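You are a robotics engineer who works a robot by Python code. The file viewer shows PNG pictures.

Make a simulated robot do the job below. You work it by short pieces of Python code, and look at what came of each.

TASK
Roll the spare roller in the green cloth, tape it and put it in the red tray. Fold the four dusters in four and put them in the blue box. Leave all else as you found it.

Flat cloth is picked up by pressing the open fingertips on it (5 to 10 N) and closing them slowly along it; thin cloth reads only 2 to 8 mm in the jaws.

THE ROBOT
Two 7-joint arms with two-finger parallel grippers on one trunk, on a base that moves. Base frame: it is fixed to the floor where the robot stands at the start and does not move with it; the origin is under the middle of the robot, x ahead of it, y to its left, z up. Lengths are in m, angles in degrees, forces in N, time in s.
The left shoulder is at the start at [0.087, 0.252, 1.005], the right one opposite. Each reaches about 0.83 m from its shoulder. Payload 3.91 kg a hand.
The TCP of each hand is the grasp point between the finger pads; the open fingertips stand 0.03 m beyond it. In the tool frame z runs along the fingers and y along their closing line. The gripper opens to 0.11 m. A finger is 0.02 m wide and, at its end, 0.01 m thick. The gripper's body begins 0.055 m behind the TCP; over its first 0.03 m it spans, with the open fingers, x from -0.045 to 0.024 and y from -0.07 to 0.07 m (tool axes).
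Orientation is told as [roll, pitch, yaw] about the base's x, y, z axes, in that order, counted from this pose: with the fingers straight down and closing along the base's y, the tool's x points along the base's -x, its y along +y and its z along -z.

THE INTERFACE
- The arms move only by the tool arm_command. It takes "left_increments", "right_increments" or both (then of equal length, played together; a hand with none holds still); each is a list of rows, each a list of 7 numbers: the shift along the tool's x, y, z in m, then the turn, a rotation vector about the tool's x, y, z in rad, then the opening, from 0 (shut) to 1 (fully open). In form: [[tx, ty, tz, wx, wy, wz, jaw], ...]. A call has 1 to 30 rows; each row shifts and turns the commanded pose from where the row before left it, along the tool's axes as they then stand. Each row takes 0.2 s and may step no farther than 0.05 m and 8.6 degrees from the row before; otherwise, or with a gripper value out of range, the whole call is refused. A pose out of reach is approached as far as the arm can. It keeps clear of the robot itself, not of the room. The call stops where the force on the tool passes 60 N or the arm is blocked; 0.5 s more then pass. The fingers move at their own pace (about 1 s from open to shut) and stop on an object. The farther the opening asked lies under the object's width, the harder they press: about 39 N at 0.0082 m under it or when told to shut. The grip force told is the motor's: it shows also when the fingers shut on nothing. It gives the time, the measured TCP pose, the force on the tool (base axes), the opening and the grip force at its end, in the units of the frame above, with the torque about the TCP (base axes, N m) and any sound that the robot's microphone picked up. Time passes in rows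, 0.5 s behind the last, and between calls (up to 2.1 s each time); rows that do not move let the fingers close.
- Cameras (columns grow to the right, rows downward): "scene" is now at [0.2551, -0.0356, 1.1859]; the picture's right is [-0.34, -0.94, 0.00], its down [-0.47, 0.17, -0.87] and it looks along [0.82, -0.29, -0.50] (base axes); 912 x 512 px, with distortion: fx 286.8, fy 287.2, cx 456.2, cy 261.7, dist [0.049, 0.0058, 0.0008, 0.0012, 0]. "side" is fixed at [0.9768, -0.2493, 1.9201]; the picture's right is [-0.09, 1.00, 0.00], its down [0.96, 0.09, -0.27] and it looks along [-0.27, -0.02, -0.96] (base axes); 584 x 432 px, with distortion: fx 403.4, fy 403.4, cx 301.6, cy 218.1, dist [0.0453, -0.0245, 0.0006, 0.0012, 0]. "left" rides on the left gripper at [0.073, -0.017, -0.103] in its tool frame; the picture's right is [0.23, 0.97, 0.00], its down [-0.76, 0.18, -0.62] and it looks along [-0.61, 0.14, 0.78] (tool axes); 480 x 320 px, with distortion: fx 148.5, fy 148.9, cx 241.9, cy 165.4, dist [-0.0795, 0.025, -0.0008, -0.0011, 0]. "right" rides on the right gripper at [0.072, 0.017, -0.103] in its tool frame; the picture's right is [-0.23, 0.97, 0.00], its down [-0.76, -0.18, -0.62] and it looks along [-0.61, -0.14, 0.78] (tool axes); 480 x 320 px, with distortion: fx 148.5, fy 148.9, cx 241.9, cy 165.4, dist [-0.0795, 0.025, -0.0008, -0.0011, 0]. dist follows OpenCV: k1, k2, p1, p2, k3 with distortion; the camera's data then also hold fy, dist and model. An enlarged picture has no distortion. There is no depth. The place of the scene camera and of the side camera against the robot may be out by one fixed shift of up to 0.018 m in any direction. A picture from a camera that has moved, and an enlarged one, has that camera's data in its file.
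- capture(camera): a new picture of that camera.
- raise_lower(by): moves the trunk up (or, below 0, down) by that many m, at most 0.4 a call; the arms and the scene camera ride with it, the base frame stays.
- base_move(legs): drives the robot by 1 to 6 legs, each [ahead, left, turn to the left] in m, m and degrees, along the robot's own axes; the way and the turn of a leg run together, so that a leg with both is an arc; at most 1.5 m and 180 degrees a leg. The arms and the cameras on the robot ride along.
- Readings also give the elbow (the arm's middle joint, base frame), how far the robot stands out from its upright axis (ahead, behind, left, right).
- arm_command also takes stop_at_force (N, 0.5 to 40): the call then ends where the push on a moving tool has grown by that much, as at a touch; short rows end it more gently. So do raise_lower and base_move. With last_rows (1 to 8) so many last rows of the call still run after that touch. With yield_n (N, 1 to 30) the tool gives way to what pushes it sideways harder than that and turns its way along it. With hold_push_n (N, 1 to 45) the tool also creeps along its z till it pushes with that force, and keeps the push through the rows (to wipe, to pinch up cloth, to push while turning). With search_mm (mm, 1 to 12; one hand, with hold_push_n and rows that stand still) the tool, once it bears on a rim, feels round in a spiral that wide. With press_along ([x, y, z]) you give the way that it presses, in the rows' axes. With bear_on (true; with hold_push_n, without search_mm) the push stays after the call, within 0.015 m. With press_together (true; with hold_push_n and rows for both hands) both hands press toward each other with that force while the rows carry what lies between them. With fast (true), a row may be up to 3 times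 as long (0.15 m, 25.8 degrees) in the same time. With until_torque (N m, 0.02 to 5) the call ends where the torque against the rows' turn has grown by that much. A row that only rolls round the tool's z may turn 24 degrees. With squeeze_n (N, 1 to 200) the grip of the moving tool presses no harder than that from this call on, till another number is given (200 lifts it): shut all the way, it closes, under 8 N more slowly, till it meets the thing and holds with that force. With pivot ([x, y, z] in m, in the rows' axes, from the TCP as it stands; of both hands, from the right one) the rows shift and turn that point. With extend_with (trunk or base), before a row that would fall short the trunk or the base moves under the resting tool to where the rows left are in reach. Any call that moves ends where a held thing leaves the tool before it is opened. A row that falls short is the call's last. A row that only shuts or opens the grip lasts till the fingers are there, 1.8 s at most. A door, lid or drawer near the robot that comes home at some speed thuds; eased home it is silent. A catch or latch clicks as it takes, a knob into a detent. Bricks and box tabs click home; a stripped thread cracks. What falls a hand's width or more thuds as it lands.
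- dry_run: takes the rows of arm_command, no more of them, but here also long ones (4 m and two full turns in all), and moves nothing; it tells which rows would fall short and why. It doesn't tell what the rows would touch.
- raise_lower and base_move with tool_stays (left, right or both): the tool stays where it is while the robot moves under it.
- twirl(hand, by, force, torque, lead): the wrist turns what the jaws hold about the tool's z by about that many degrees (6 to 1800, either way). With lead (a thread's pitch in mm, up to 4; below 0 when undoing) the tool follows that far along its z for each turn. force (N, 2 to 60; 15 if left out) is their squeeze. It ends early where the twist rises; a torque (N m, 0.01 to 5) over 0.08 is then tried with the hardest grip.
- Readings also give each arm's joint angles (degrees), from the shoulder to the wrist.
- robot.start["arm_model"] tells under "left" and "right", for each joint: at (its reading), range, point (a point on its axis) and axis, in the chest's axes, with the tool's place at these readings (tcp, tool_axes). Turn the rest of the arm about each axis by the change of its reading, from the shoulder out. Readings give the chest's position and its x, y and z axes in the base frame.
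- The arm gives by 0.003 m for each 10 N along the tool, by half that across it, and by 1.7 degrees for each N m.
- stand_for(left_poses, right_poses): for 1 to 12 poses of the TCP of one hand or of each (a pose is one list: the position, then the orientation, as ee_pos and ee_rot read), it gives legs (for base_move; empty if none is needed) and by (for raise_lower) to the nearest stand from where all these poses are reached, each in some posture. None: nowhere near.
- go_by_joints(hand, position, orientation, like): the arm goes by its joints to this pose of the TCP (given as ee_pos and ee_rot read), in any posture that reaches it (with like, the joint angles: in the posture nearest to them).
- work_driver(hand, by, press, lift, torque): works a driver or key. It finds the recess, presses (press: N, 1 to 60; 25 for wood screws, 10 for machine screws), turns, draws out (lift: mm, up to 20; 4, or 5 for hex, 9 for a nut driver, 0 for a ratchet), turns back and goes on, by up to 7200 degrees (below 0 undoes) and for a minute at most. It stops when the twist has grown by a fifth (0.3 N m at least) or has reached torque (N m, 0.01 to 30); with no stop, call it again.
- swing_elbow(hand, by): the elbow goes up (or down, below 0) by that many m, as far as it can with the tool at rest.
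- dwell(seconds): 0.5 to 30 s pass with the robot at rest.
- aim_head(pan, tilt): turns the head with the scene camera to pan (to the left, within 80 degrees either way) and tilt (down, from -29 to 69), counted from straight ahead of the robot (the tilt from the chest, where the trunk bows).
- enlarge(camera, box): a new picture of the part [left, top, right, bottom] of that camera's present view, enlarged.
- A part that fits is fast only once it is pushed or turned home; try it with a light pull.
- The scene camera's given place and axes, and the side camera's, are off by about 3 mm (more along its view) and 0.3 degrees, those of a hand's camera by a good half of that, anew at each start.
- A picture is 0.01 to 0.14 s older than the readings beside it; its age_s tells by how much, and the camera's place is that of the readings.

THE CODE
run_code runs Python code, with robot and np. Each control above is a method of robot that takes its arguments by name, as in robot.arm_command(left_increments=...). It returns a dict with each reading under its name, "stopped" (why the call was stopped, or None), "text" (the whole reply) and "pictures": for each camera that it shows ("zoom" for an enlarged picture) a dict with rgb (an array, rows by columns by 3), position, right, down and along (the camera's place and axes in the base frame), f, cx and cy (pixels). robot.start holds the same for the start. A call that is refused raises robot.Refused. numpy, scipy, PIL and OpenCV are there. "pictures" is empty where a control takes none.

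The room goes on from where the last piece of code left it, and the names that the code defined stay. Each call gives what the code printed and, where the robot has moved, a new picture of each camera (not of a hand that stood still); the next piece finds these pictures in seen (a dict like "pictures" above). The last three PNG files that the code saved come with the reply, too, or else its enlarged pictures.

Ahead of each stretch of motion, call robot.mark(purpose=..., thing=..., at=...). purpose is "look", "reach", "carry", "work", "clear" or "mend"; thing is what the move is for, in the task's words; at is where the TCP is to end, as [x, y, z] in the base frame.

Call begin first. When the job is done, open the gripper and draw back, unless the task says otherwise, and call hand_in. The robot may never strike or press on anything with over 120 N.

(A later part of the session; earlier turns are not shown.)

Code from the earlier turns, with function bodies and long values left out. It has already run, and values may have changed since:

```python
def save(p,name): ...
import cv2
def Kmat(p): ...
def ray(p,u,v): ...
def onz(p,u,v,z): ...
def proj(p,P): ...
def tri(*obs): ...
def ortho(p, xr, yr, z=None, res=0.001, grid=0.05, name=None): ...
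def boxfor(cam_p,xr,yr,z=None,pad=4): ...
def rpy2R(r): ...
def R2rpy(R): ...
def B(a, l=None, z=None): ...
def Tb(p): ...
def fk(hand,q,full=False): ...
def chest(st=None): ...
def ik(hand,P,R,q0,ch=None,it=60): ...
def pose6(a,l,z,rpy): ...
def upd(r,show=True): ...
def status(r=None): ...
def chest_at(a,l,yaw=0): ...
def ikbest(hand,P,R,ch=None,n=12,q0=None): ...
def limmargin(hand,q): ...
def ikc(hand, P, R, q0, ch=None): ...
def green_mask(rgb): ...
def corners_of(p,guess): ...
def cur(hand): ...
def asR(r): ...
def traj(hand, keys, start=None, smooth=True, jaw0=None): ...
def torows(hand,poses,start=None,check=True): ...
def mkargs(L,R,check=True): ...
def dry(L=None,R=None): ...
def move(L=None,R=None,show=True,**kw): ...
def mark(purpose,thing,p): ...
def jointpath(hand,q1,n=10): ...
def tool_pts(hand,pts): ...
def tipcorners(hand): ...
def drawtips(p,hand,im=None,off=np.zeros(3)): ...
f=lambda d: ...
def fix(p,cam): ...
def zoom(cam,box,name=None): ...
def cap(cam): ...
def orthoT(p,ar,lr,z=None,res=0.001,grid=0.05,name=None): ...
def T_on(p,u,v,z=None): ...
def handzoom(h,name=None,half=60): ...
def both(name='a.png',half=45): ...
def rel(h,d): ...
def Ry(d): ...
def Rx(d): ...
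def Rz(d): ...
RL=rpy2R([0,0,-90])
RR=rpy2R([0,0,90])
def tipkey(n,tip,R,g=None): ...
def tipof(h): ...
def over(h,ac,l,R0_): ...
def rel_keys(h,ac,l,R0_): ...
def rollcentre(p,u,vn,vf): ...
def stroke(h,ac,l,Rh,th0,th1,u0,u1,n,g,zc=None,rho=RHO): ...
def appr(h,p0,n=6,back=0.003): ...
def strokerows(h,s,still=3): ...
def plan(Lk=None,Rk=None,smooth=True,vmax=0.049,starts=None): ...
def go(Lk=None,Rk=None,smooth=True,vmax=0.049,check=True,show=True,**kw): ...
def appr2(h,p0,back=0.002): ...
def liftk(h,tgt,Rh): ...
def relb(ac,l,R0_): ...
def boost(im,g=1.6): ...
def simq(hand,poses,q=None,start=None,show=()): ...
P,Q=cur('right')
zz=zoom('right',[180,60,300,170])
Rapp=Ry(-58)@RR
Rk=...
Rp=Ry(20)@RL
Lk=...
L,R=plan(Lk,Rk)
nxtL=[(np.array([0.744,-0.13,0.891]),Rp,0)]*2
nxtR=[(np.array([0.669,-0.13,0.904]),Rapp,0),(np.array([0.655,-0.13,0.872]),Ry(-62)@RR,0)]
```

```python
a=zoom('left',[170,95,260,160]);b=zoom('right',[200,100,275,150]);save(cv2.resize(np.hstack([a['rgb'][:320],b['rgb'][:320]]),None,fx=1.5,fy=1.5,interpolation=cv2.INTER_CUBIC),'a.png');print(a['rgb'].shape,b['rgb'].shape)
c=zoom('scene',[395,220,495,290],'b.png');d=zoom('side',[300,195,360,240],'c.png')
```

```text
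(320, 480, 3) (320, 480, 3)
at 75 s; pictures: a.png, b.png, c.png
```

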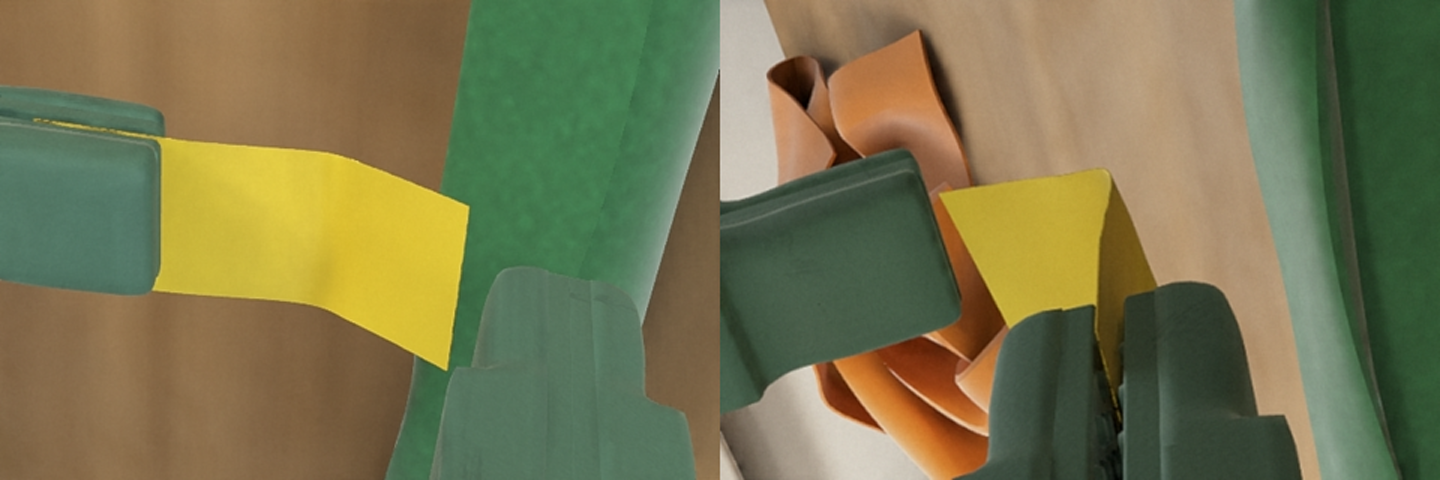

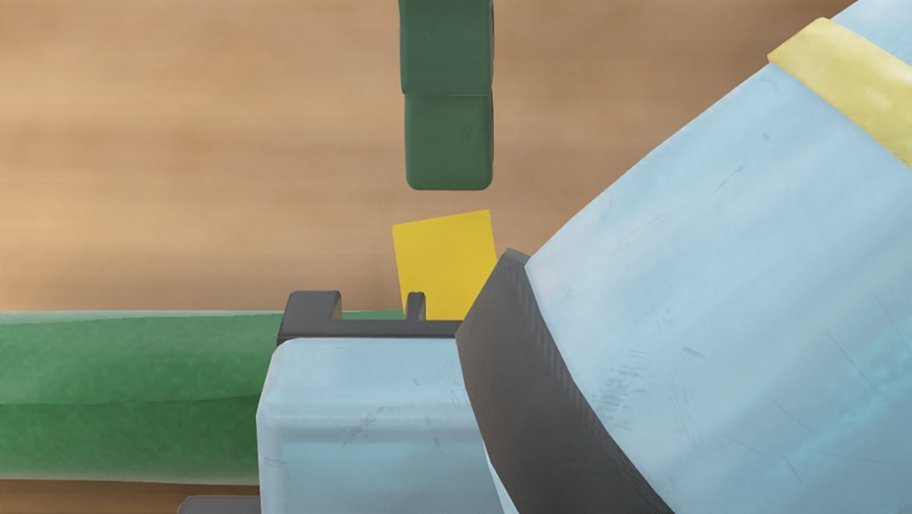

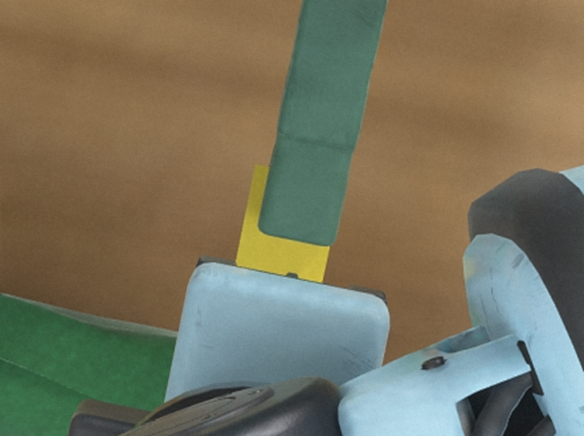

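```python
for n,obs in [('tipL',[(a,469/1.5,207/1.5),(c,392,225)]),('tipR',[(a,447/1.5,371/1.5),(c,489,210),(b,220/1.5,192/1.5)]),('kinkR',[(a,320/1.5,306/1.5),(b,388/1.5,169/1.5)])]:
    X,e=tri(*obs);print(n,Tb(X),e)
print('R tip',tipof('right'),'L tip',tipof('left'))
for uv in[(332,153),(165,139)]:
    o,w=ray(a,uv[0]/1.5,uv[1]/1.5);o=Tb(o);w=Tb(w);print(o+w*(-0.120-o[1])/w[1])
print(rollcentre(c,200,483,311))
```

```text
tipL [ 0.7345 -0.1174  0.9058] [0.0009, 0.0009]
tipR [ 0.7368 -0.1413  0.9089] [0.0015, 0.001, 0.0005]
kinkR [ 0.7094 -0.1461  0.8983] [0.0009, 0.0009]
R tip [ 0.6891 -0.1292  0.9128] L tip [ 0.7535 -0.1308  0.9099]
[ 0.7106 -0.12    0.9009]
[ 0.693  -0.12    0.9162]
(np.float64(0.7259673054625992), np.float64(-0.06209760351505525), np.float64(0.022901492485980193))
at 75 s; pictures: none, as the robot has not moved
```

```python
mark('work','tape',[0.739,-0.13,0.892])
Rp=Ry(15)@RL
go([(2,[0.758,-0.13,0.934],Ry(18)@RL,0),tipkey(3,[0.7365,-0.1305,0.880],Rp,0)],[(2,rel('right',[0.003,0,-0.022]),Rapp,0),(3,rel('right',[0.0065,0.001,-0.0325]),Rapp,0)])
both('a.png',55)
go([tipkey(5,[0.7305,-0.1305,0.858],Rp,0)],None,stop_at_force=5)
print(tipof('left'));both('b.png',55);
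```

```text
t=75.9 stopped=None
 L T[ 0.7446 -0.1301  0.9089] rpyT[-15.4   0.1 -89.8] F[ 0.  -0.6 -0.4] gap 0.0000 grip 30 q[108  10 -92  75  98 -92 -25]
 R T[ 0.6705 -0.1285  0.8956] rpyT[-57.9   0.   89.9] F[-0.6 -0.2  1.1] gap 0.0013 grip 39 q[ 118   -4 -125  119   31  -98   47]
  >> left joints allow a turn about the tool's z of: [140.0, -200.0] | right joints allow a turn about the tool's z of: [220.0, -40.0]
t=77.5 stopped=stopped in row 5 (left hand): the force on the tool changed by as much as was asked; the commanded pose now lies on the row's line, as far along as the tool got
 L T[ 0.7398 -0.1301  0.8951] rpyT[-14.9   0.1 -89.8] F[-0.1 -0.7  0.9] gap 0.0000 grip 30 q[106  10 -93  76  97 -90 -25]
 R T[ 0.6703 -0.1285  0.8957] rpyT[-57.9   0.   89.9] F[-0.7 -0.2  1.1] gap 0.0013 grip 39 q[ 118   -4 -125  119   31  -98   47]
  >> left joints allow a turn about the tool's z of: [140.0, -200.0] | stopped in row 5 (left hand): the force on the tool changed by as much as was asked; the commanded pose now lies on the row's line, as far along as the tool got
[ 0.7321 -0.1301  0.8661]
at 78 s; pictures: scene, right, left, side, a.png, b.png
```

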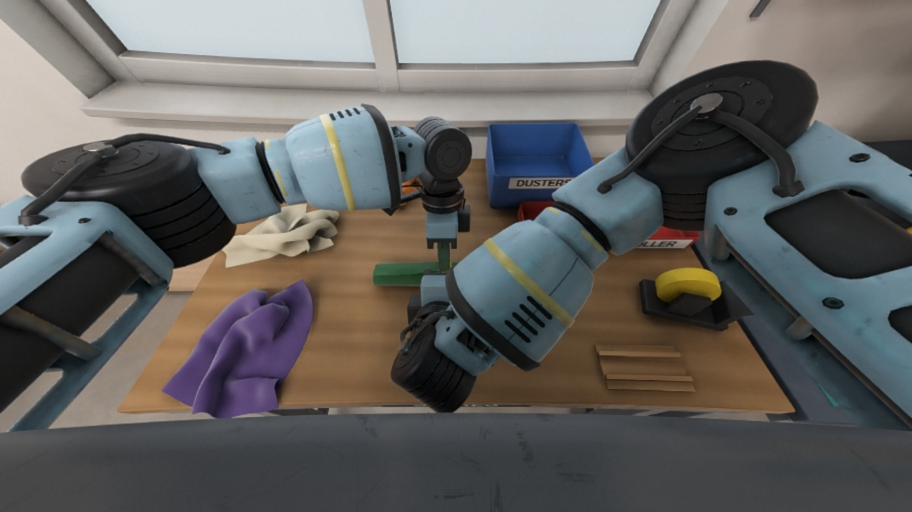

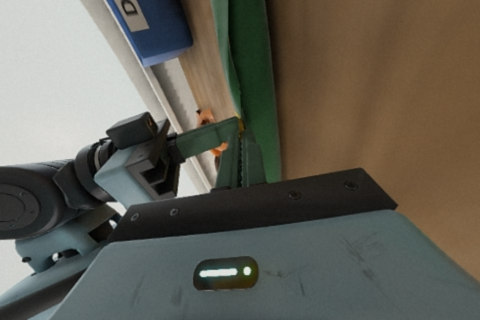

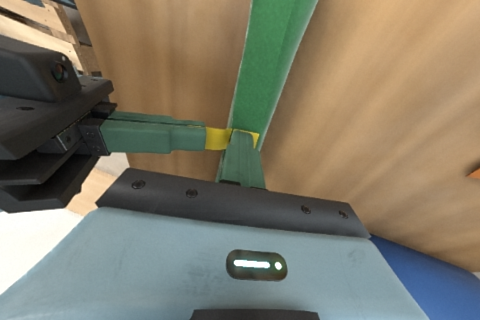

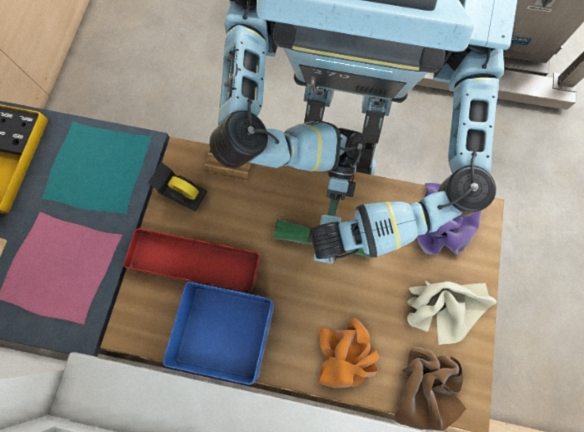

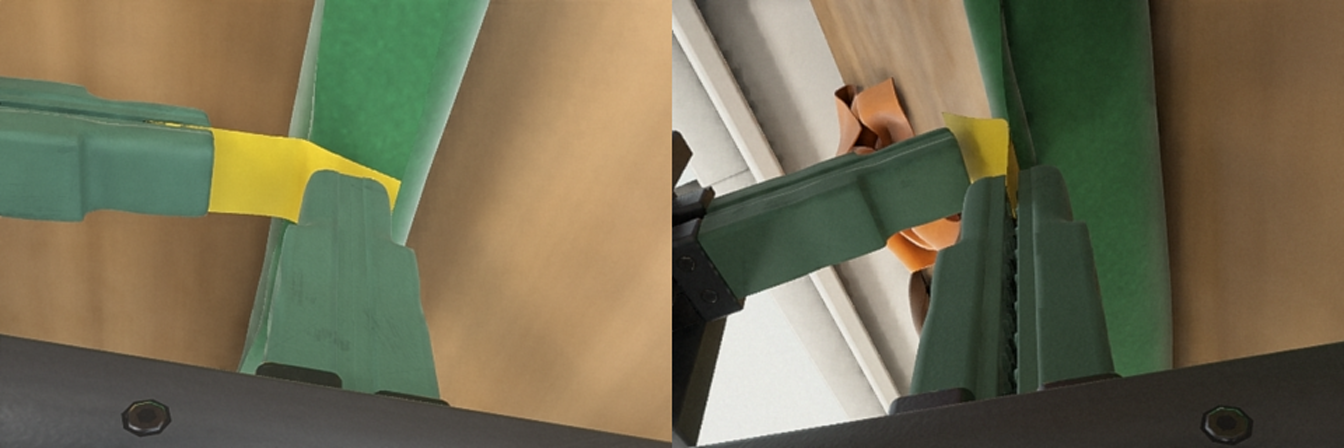

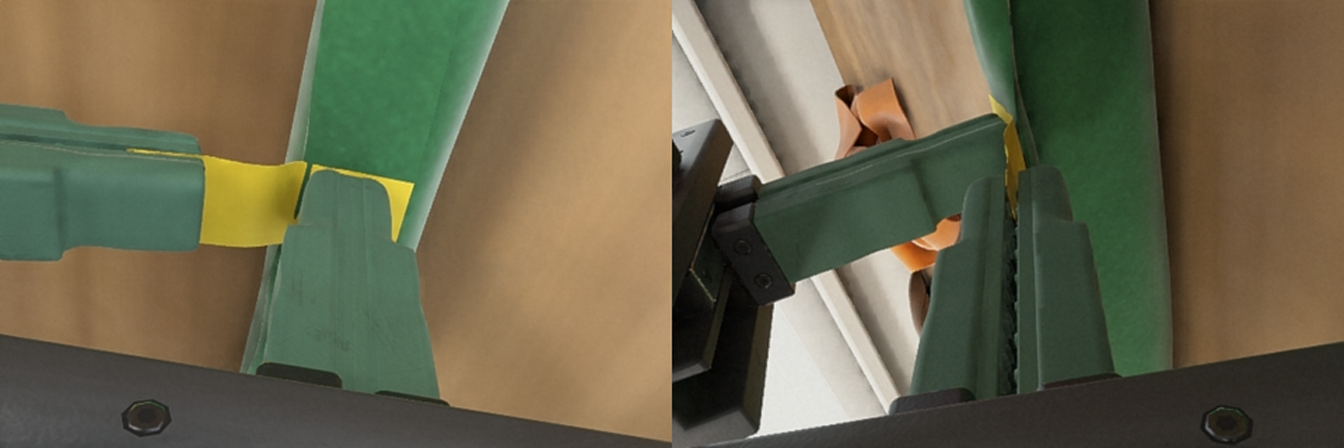

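```python
move(traj('left',[(5,None,None,None)]),None,hold_push_n=7,bear_on=True);print(tipof('left'))
a=zoom('left',[195,110,270,160]);b=zoom('right',[210,95,285,145]);save(cv2.resize(np.hstack([a['rgb'][:320],b['rgb'][:320]]),None,fx=1.5,fy=1.5,interpolation=cv2.INTER_CUBIC),'a.png')
c=zoom('scene',[395,235,495,295],'b.png')
```

```text
t=78.7 stopped=None
 L T[ 0.7394 -0.1303  0.8947] rpyT[-14.9   0.1 -89.8] F[0.5 0.  7.1] gap 0.0000 grip 30 q[106  10 -93  76  97 -90 -25]
 R T[ 0.6702 -0.1285  0.8956] rpyT[-57.9   0.   89.9] F[-0.8 -0.5  1.2] gap 0.0013 grip 39 q[ 118   -4 -125  119   31  -98   47]
  >> left_mean force: [0.13, -0.21, 6.03] | left_still pressing with: 7 | right_mean force: [-0.54, -0.3, 1.05] | left joints allow a turn about the tool's z of: [140.0, -200.0]
[ 0.7316 -0.1302  0.8657]
at 79 s; pictures: scene, side, a.png, b.png
```

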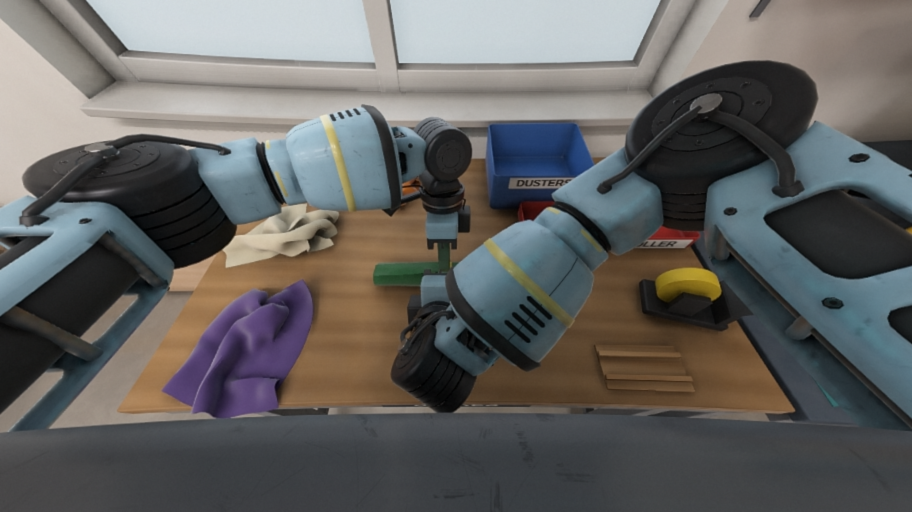

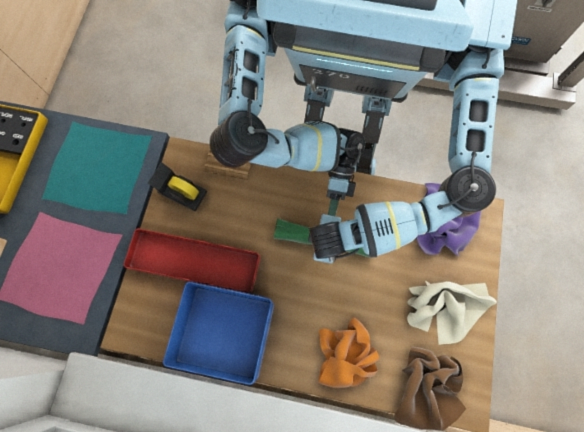

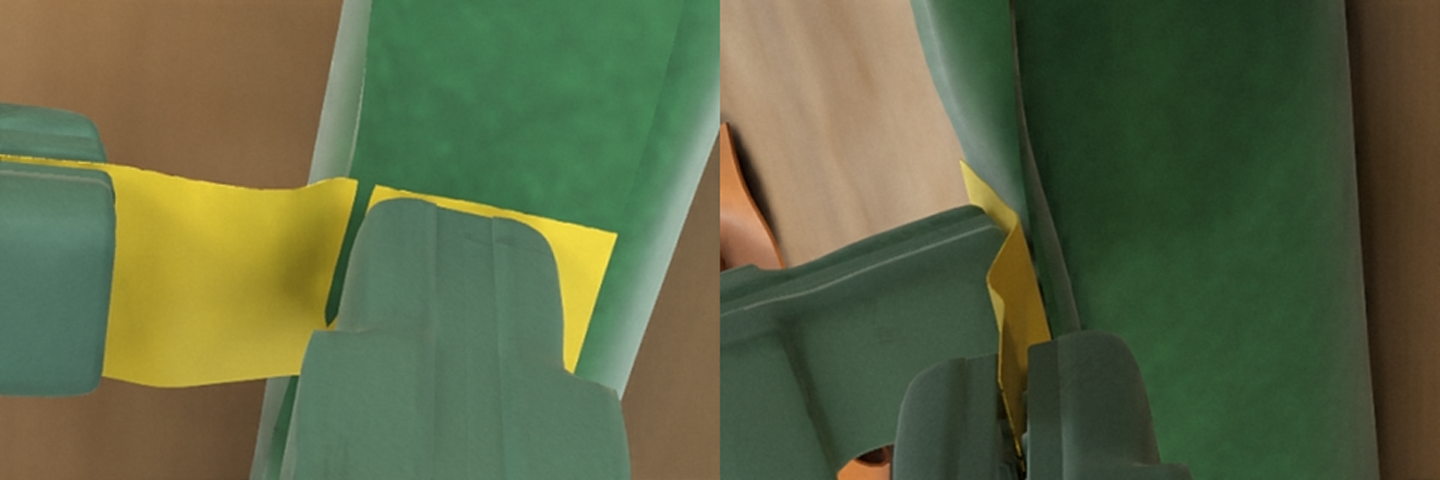

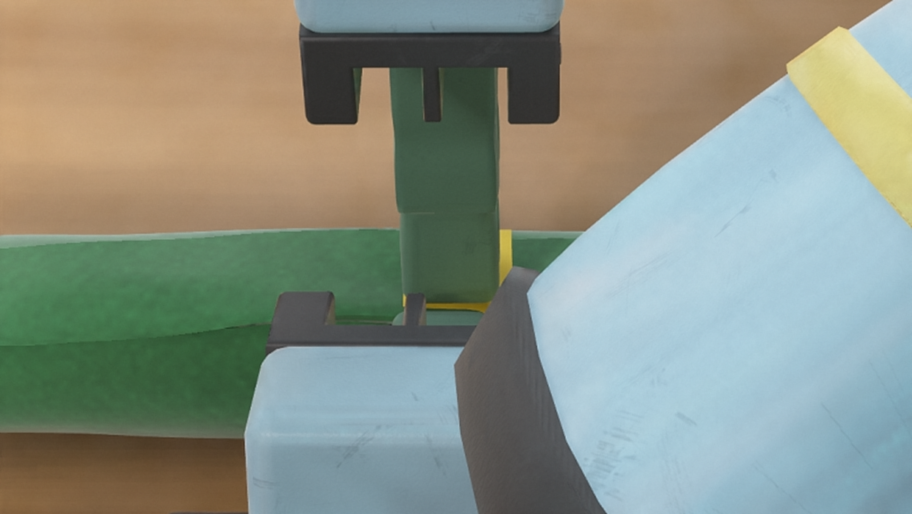

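```python
go(None,[tipkey(2,[0.6925,-0.1285,0.8725],Rapp,0),tipkey(3,[0.690,-0.1285,0.868],Ry(-57)@RR,0.009),tipkey(3,[0.684,-0.1285,0.852],Ry(-54)@RR,0.009),tipkey(3,[0.671,-0.1285,0.844],Ry(-52)@RR,0.010)])
a=zoom('left',[160,100,270,175]);b=zoom('right',[170,80,290,160]);save(cv2.resize(np.hstack([a['rgb'][:320],b['rgb'][:320]]),None,fx=1.5,fy=1.5,interpolation=cv2.INTER_CUBIC),'a.png')
c=zoom('scene',[395,235,495,310],'b.png');d=zoom('side',[300,195,360,240],'c.png')
```

```text
t=81.9 stopped=None
 L T[ 0.7401 -0.1303  0.8946] rpyT[-14.9   0.  -89.7] F[0.4 0.2 6.7] gap 0.0000 grip 30 q[106  10 -93  76  97 -90 -25]
 R T[ 0.6476 -0.1284  0.8623] rpyT[-52.2   0.1  89.9] F[-0.1 -0.3  0.9] gap 0.0090 grip 0 q[ 114   -4 -125  119   32  -97   47]
  >> left_still pressing with: 7 | right joints allow a turn about the tool's z of: [220.0, -50.0]
at 82 s; pictures: scene, right, side, a.png, b.png, c.png
```

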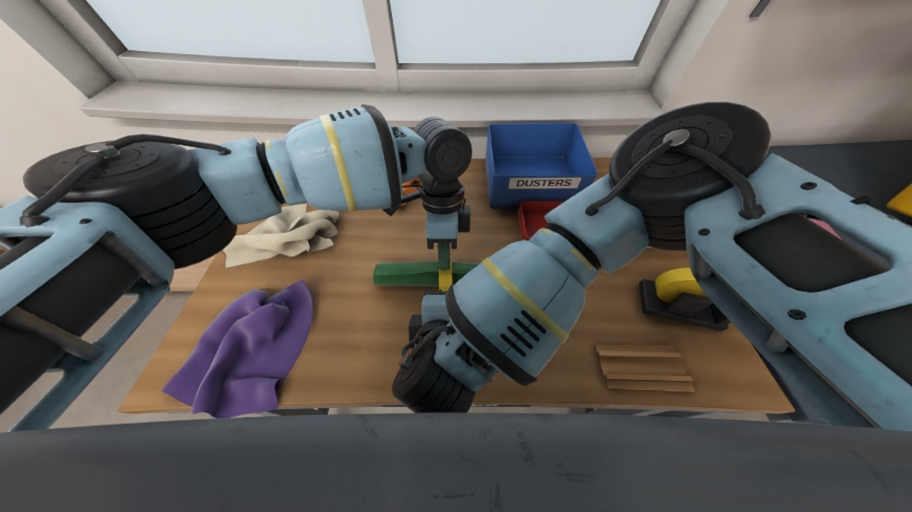

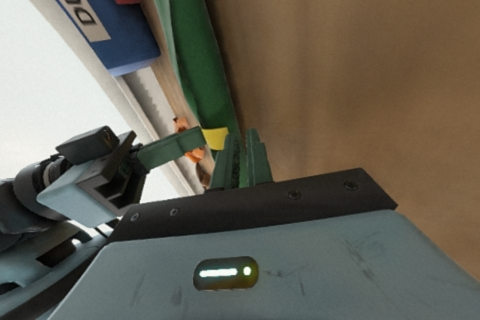

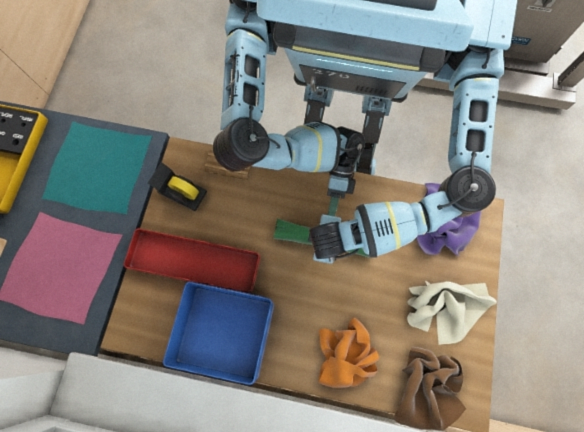

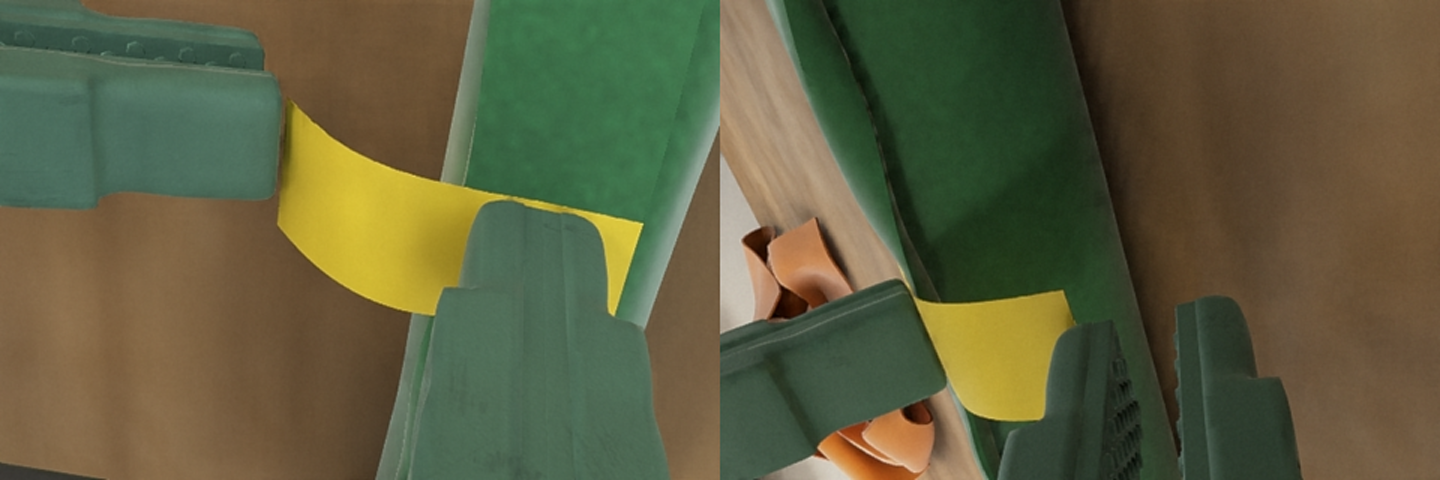

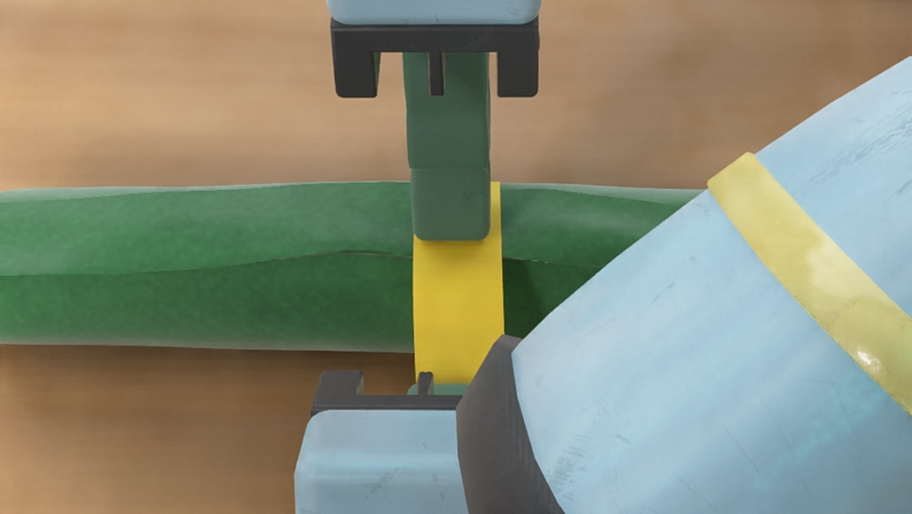

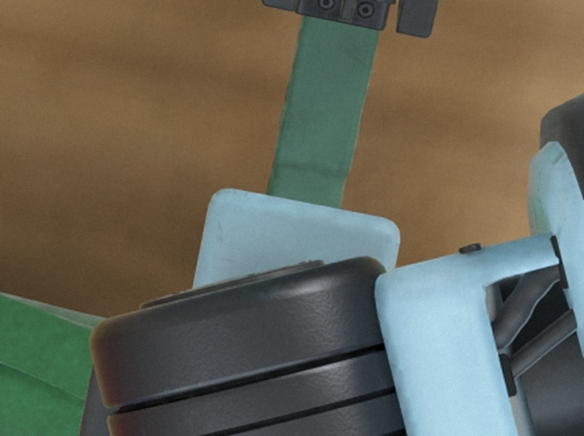

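```python
X,e=tri((a,278/1.5,224/1.5),(b,343/1.5,291/1.5));print(Tb(X),e)
for uv in[(291,100),(330,140),(380,165),(440,181),(480,191),(642,224)]:
    o,w=ray(a,uv[0]/1.5,uv[1]/1.5);o=Tb(o);w=Tb(w);print('L edge',o+w*(-0.1215-o[1])/w[1])
for uv in[(343,291),(280,300),(220,304),(195,295)]:
    o,w=ray(b,uv[0]/1.5,uv[1]/1.5);o=Tb(o);w=Tb(w);print('R edge',o+w*(-0.1455-o[1])/w[1])
print(rollcentre(c,330,349,184),tipof('right'))
```

```text
[ 0.6806 -0.146   0.8518] [0.0008, 0.0008]
L edge [ 0.6827 -0.1215  0.8539]
L edge [ 0.6944 -0.1215  0.8637]
L edge [ 0.7042 -0.1215  0.8664]
L edge [ 0.7138 -0.1215  0.8649]
L edge [ 0.7202 -0.1215  0.8636]
L edge [ 0.7462 -0.1215  0.8555]
R edge [ 0.6798 -0.1455  0.8517]
R edge [ 0.6885 -0.1455  0.8594]
R edge [ 0.699  -0.1455  0.8662]
R edge [ 0.7084 -0.1455  0.8669]
(np.float64(0.7263018144072904), np.float64(-0.09423904006450809), np.float64(0.023547375959099216)) [ 0.6713 -0.1285  0.8439]
at 82 s; pictures: none, as the robot has not moved
```

```python
Rq=Ry(-48)@RR
go(None,[tipkey(2,[0.664,-0.131,0.856],Ry(-52)@RR,0.005),tipkey(3,[0.682,-0.1335,0.889],Rq,0)])
a=zoom('left',[160,100,270,175]);b=zoom('right',[190,80,310,160]);save(cv2.resize(np.hstack([a['rgb'][:320],b['rgb'][:320]]),None,fx=1.5,fy=1.5,interpolation=cv2.INTER_CUBIC),'a.png')
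```

```text
t=83.5 stopped=None
 L T[ 0.74   -0.1304  0.8946] rpyT[-14.9   0.  -89.7] F[0.6 0.1 6.4] gap 0.0000 grip 31 q[106  10 -92  76  97 -90 -25]
 R T[ 0.6597 -0.1335  0.9093] rpyT[-47.9  -0.4  90.1] F[-0.6 -0.2  0.9] gap 0.0000 grip 30 q[ 120    1 -118  122   40  -93   41]
  >> left_still pressing with: 7 | right joints allow a turn about the tool's z of: [220.0, -70.0]
at 84 s; pictures: scene, right, side, a.png
```

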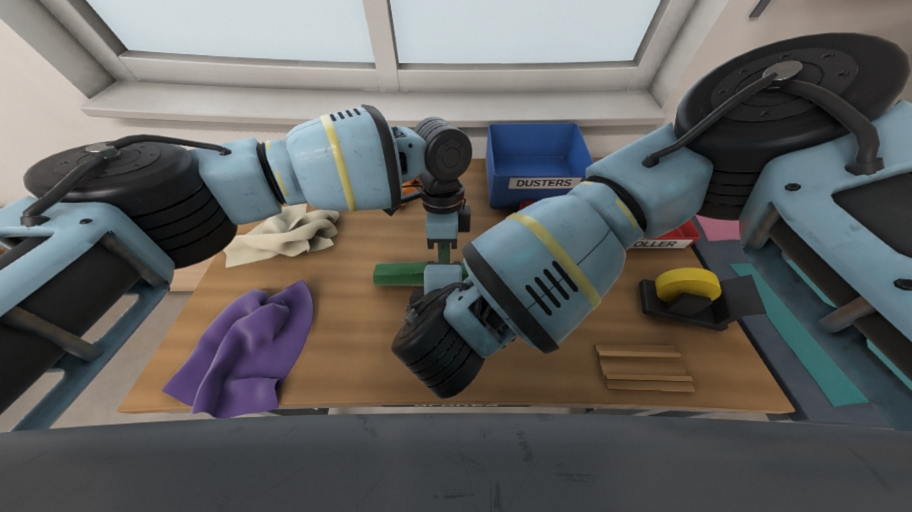

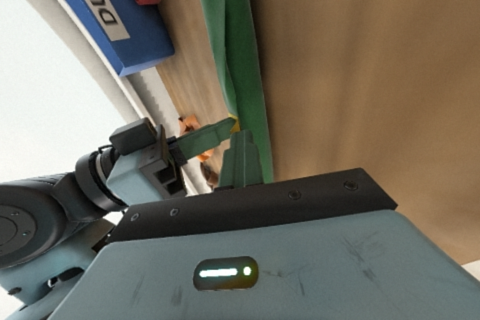

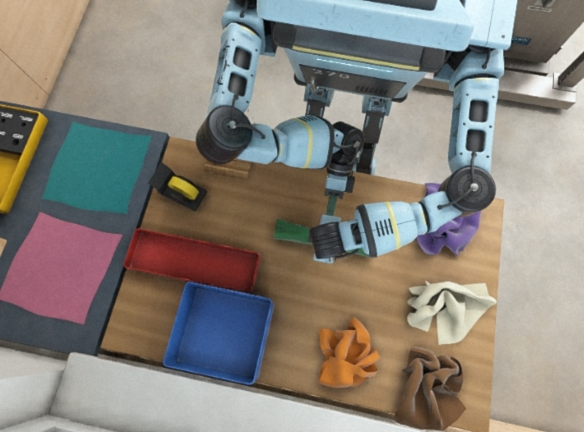

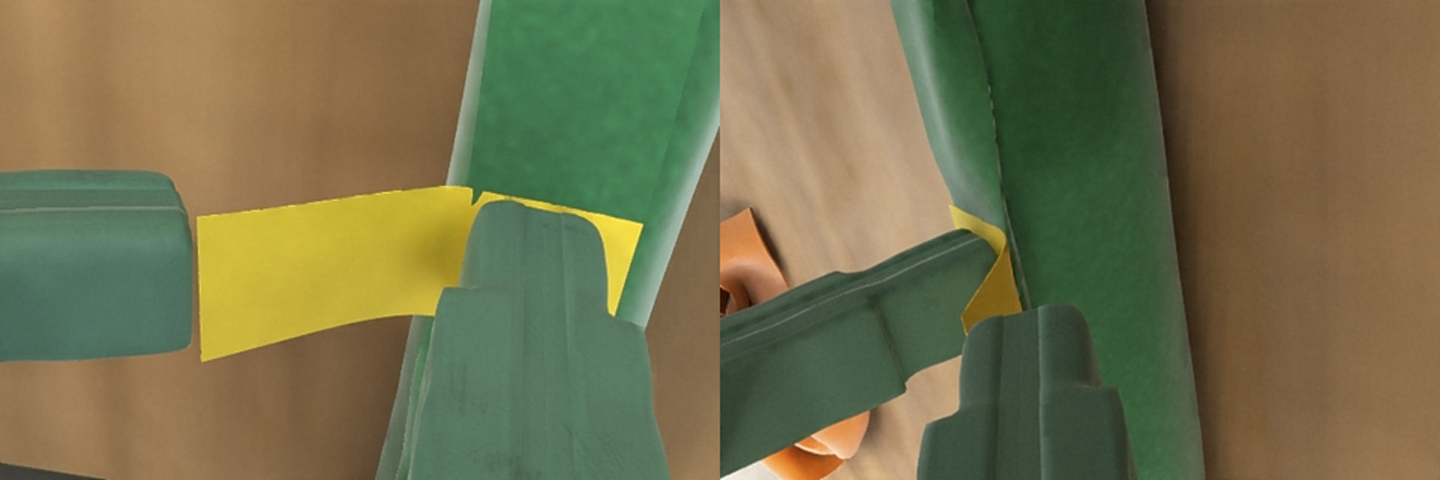

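```python
Rq=Ry(-57)@RR;lq=-0.1335
go(None,[tipkey(2,[0.679,lq,0.900],Ry(-53)@RR,0),tipkey(2,[0.689,lq,0.914],Rq,0),tipkey(2,[0.705,lq,0.898],Rq,0),tipkey(2,[0.704,lq,0.876],Rq,0),tipkey(2,[0.701,lq,0.860],Rq,0)])
a=zoom('left',[160,100,270,175]);b=zoom('right',[190,80,310,160]);save(cv2.resize(np.hstack([a['rgb'][:320],b['rgb'][:320]]),None,fx=1.5,fy=1.5,interpolation=cv2.INTER_CUBIC),'a.png')
```

```text
t=86.1 stopped=None
 L T[ 0.7397 -0.1304  0.8946] rpyT[-14.8  -0.  -89.7] F[0.8 0.2 6.9] gap 0.0000 grip 30 q[106  10 -92  76  97 -90 -25]
 R T[ 0.6759 -0.1341  0.8766] rpyT[-56.8   0.3  89.9] F[-0.4 -0.2  1.1] gap 0.0000 grip 30 q[ 116   -3 -127  118   30  -96   46]
  >> left_still pressing with: 7 | right joints allow a turn about the tool's z of: [220.0, -50.0]
at 86 s; pictures: scene, right, side, a.png
```

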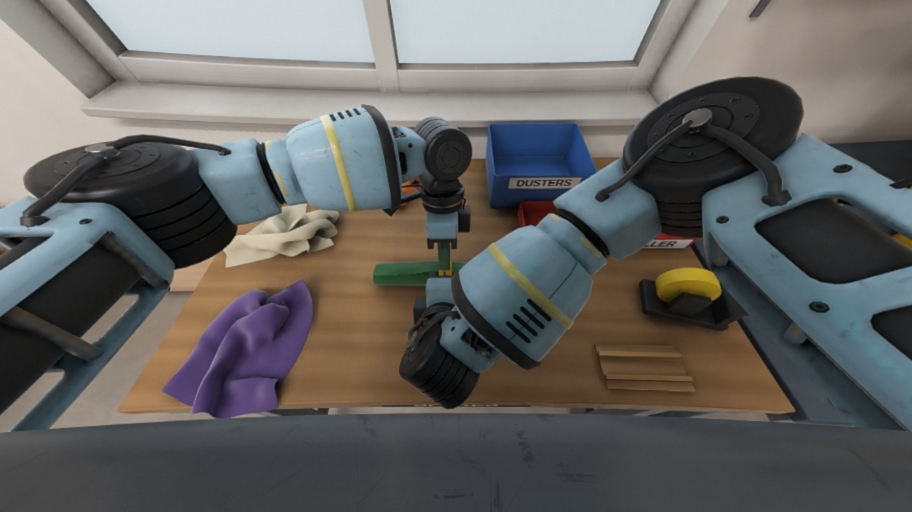

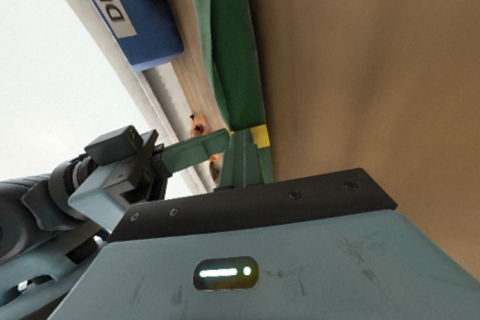

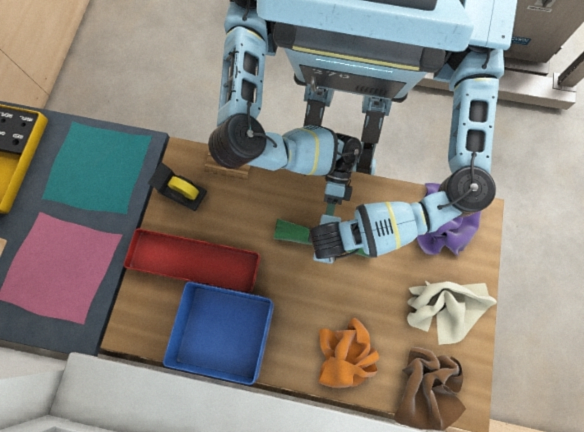

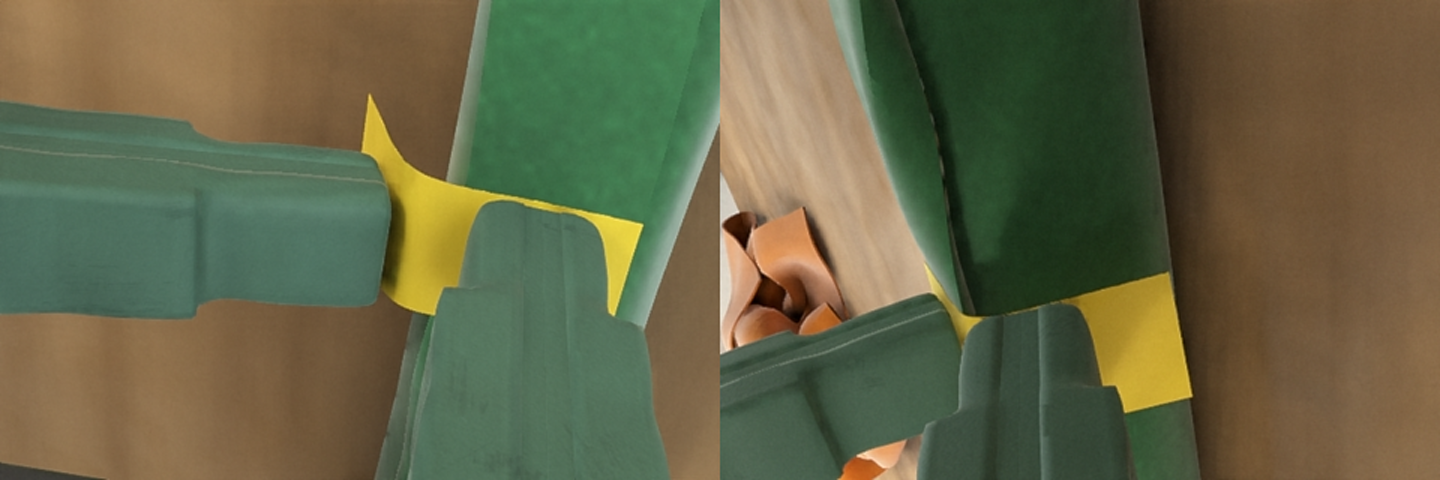

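```python
P,Q=cur('right')
go(None,[(4,P+Q[:,2]*0.014,None,0)],stop_at_force=5)
move(None,traj('right',[(4,None,None,None)]),hold_push_n=6);print(tipof('right'))
a=zoom('left',[160,100,270,175]);b=zoom('right',[190,80,310,160]);save(cv2.resize(np.hstack([a['rgb'][:320],b['rgb'][:320]]),None,fx=1.5,fy=1.5,interpolation=cv2.INTER_CUBIC),'a.png')
```

```text
t=87.5 stopped=None
 L T[ 0.741  -0.1303  0.894 ] rpyT[-14.6   0.  -89.7] F[ 4.  -0.7  6.6] gap 0.0000 grip 30 q[106  10 -92  76  96 -90 -25]
 R T[ 0.6863 -0.1336  0.8691] rpyT[-56.8   0.3  90.1] F[-4.5  0.8  2.1] gap 0.0000 grip 30 q[ 116   -3 -127  115   29  -94   46]
  >> left_still pressing with: 7 | right joints allow a turn about the tool's z of: [220.0, -50.0]
t=88.6 stopped=None
 L T[ 0.741  -0.1302  0.8941] rpyT[-14.5   0.  -89.7] F[ 4.1 -1.1  5.6] gap 0.0000 grip 30 q[106  10 -92  76  96 -90 -25]
 R T[ 0.6865 -0.1336  0.869 ] rpyT[-56.8   0.3  90.1] F[-5.   0.8  2.9] gap 0.0000 grip 30 q[ 116   -3 -127  115   29  -94   46]
  >> left_mean force: [4.01, -0.79, 5.42] | left_still pressing with: 7 | right_mean force: [-4.8, 0.62, 2.7] | right joints allow a turn about the tool's z of: [220.0, -50.0]
[ 0.7116 -0.1336  0.8526]
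at 89 s; pictures: scene, right, side, a.png
```

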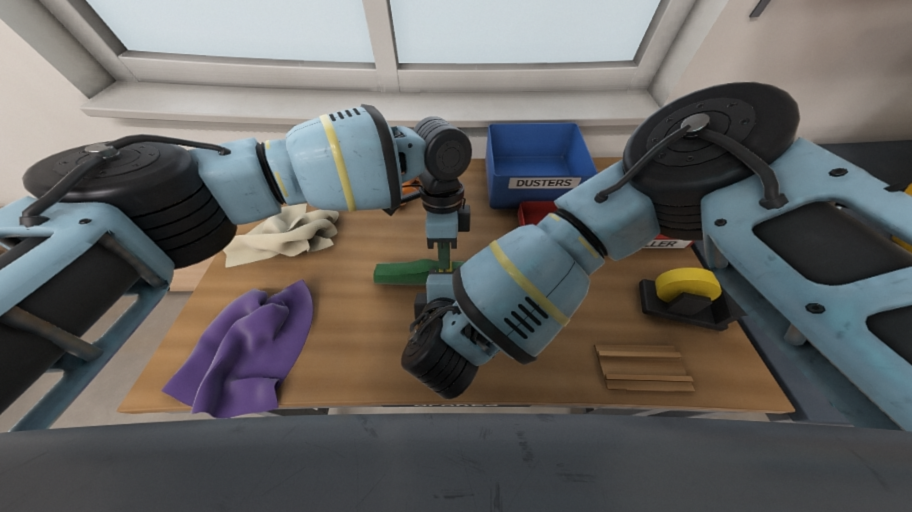

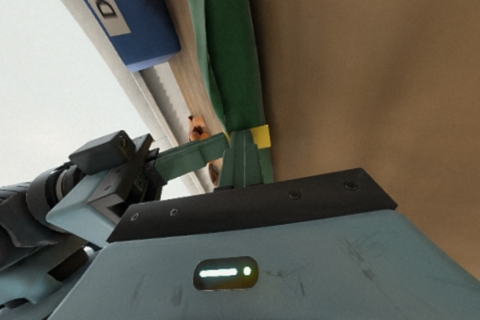

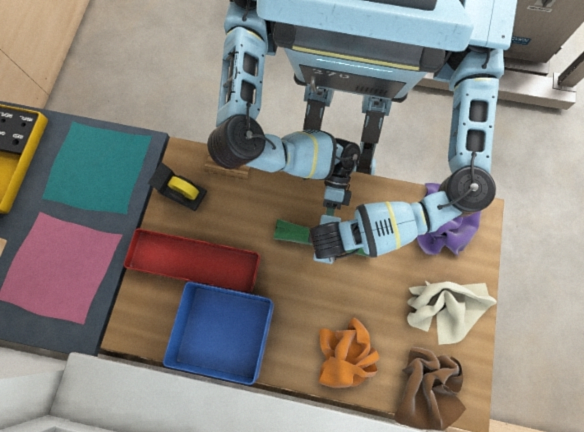

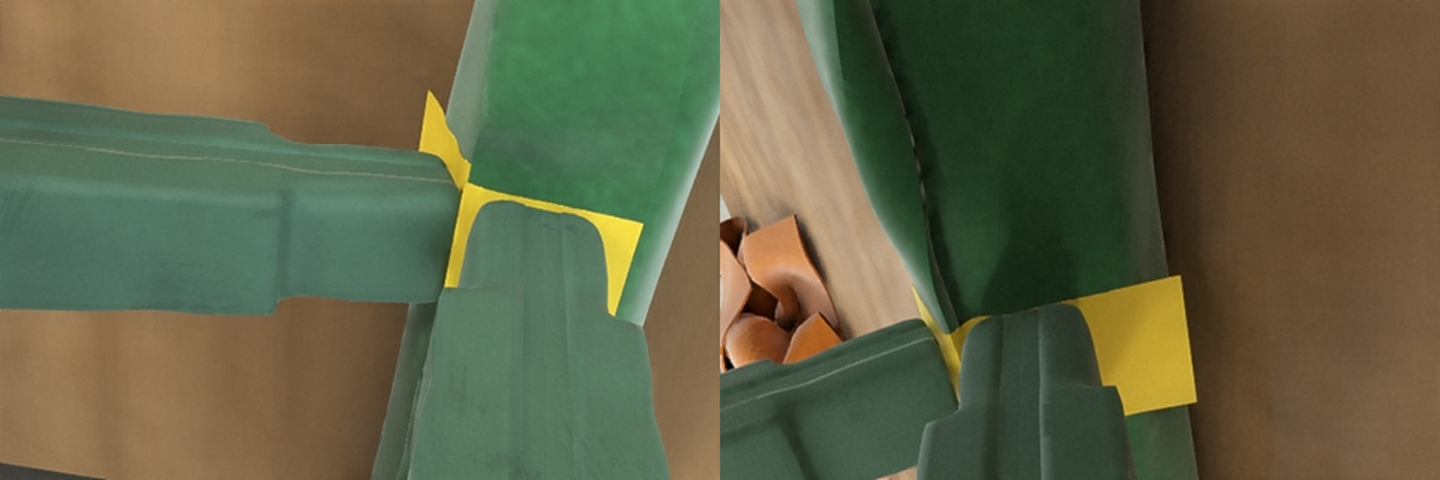

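```python
mark('clear','tape',[0.74,0.04,0.99])
P,Q=cur('left')
go([(2,P-0.025*Q[:,2],None,0.002),(5,[0.745,0.04,0.99],RL,0.03)],None)
print(tipof('right'))
sr,ph=stroke('right',0.7296,-0.1336,RR,-57,-33,0.0,-0.008,7,0.0,zc=0.841,rho=0.0215);print(ph)
mark('work','tape',sr[-1][0])
r=robot.arm_command(right_increments=strokerows('right',sr,2),hold_push_n=5);upd(r);print(tipof('right'),'plan',sr[-1][0])
b=zoom('right',[190,80,310,160]);save(cv2.resize(b['rgb'],None,fx=1.5,fy=1.5,interpolation=cv2.INTER_CUBIC),'a.png');d=zoom('side',[270,200,385,275],'c.png')
```

```text
t=90.8 stopped=None
 L T[0.744  0.0395 0.9866] rpyT[ -0.2  -0.3 -90. ] F[ 0.  -0.2  0. ] gap 0.0298 grip 0 q[115  41 -89 104  92 -91 -27]
 R T[ 0.6884 -0.1345  0.8681] rpyT[-56.8   0.2  90. ] F[-1.1  0.1  1.9] gap 0.0000 grip 31 q[ 116   -3 -128  115   29  -94   46]
  >> left joints allow a turn about the tool's z of: [140.0, -200.0]
[ 0.7135 -0.1345  0.8517]
45.31935981882134
t=93.1 stopped=None
 L T[0.7439 0.0399 0.9865] rpyT[ -0.3  -0.3 -90. ] F[ 0.1  0.  -0.1] gap 0.0298 grip 0 q[115  41 -89 104  92 -91 -27]
 R T[ 0.7276 -0.1339  0.8885] rpyT[-33.    0.2  90.2] F[-0.2  0.1  1.1] gap 0.0000 grip 30 q[ 120    7 -116  107   54  -74   22]
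[ 0.7439 -0.1339  0.8633] plan [ 0.7253 -0.1336  0.8885]
at 93 s; pictures: scene, right, left, side, a.png, c.png
```

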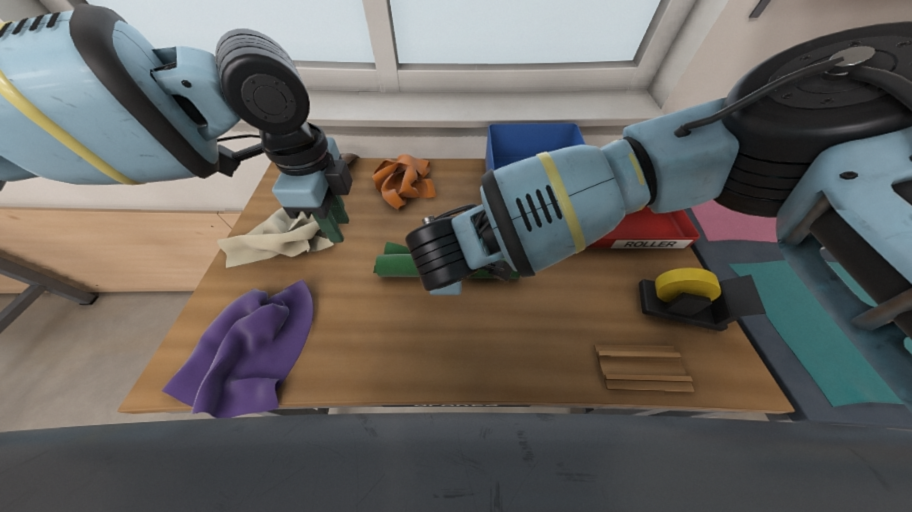

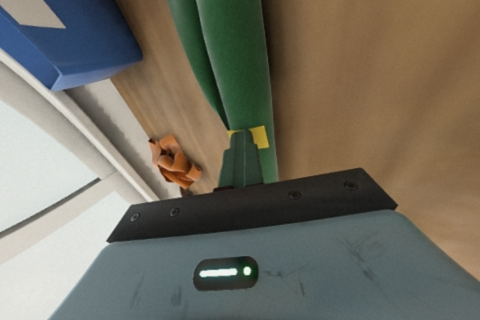

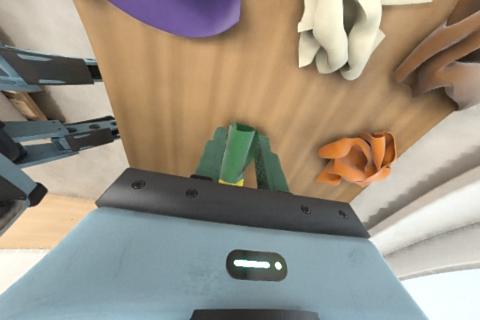

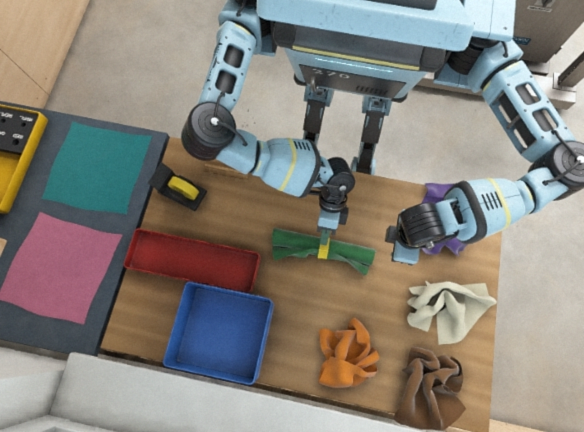

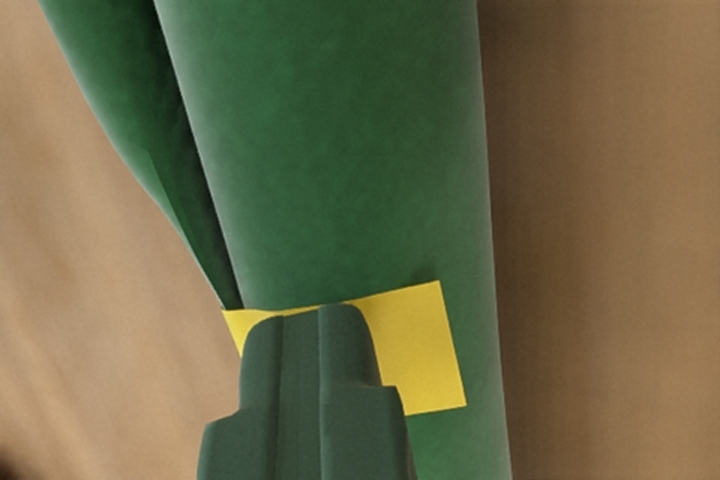

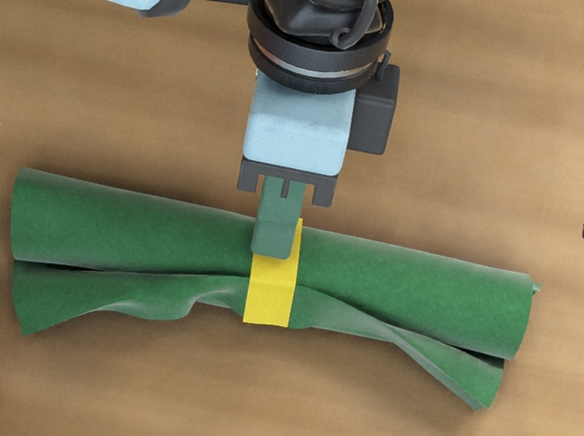

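```python
a=zoom('left',[200,110,290,190]);save(cv2.resize(a['rgb'],None,fx=2,fy=2,interpolation=cv2.INTER_CUBIC),'a.png')
d=zoom('side',[268,215,382,285]);save(cv2.resize(boost(d['rgb'],1.4),None,fx=2,fy=2,interpolation=cv2.INTER_CUBIC),'b.png')
c=zoom('scene',[360,230,460,295],'c.png')
```

```text
at 93 s; pictures: a.png, b.png, c.png
```

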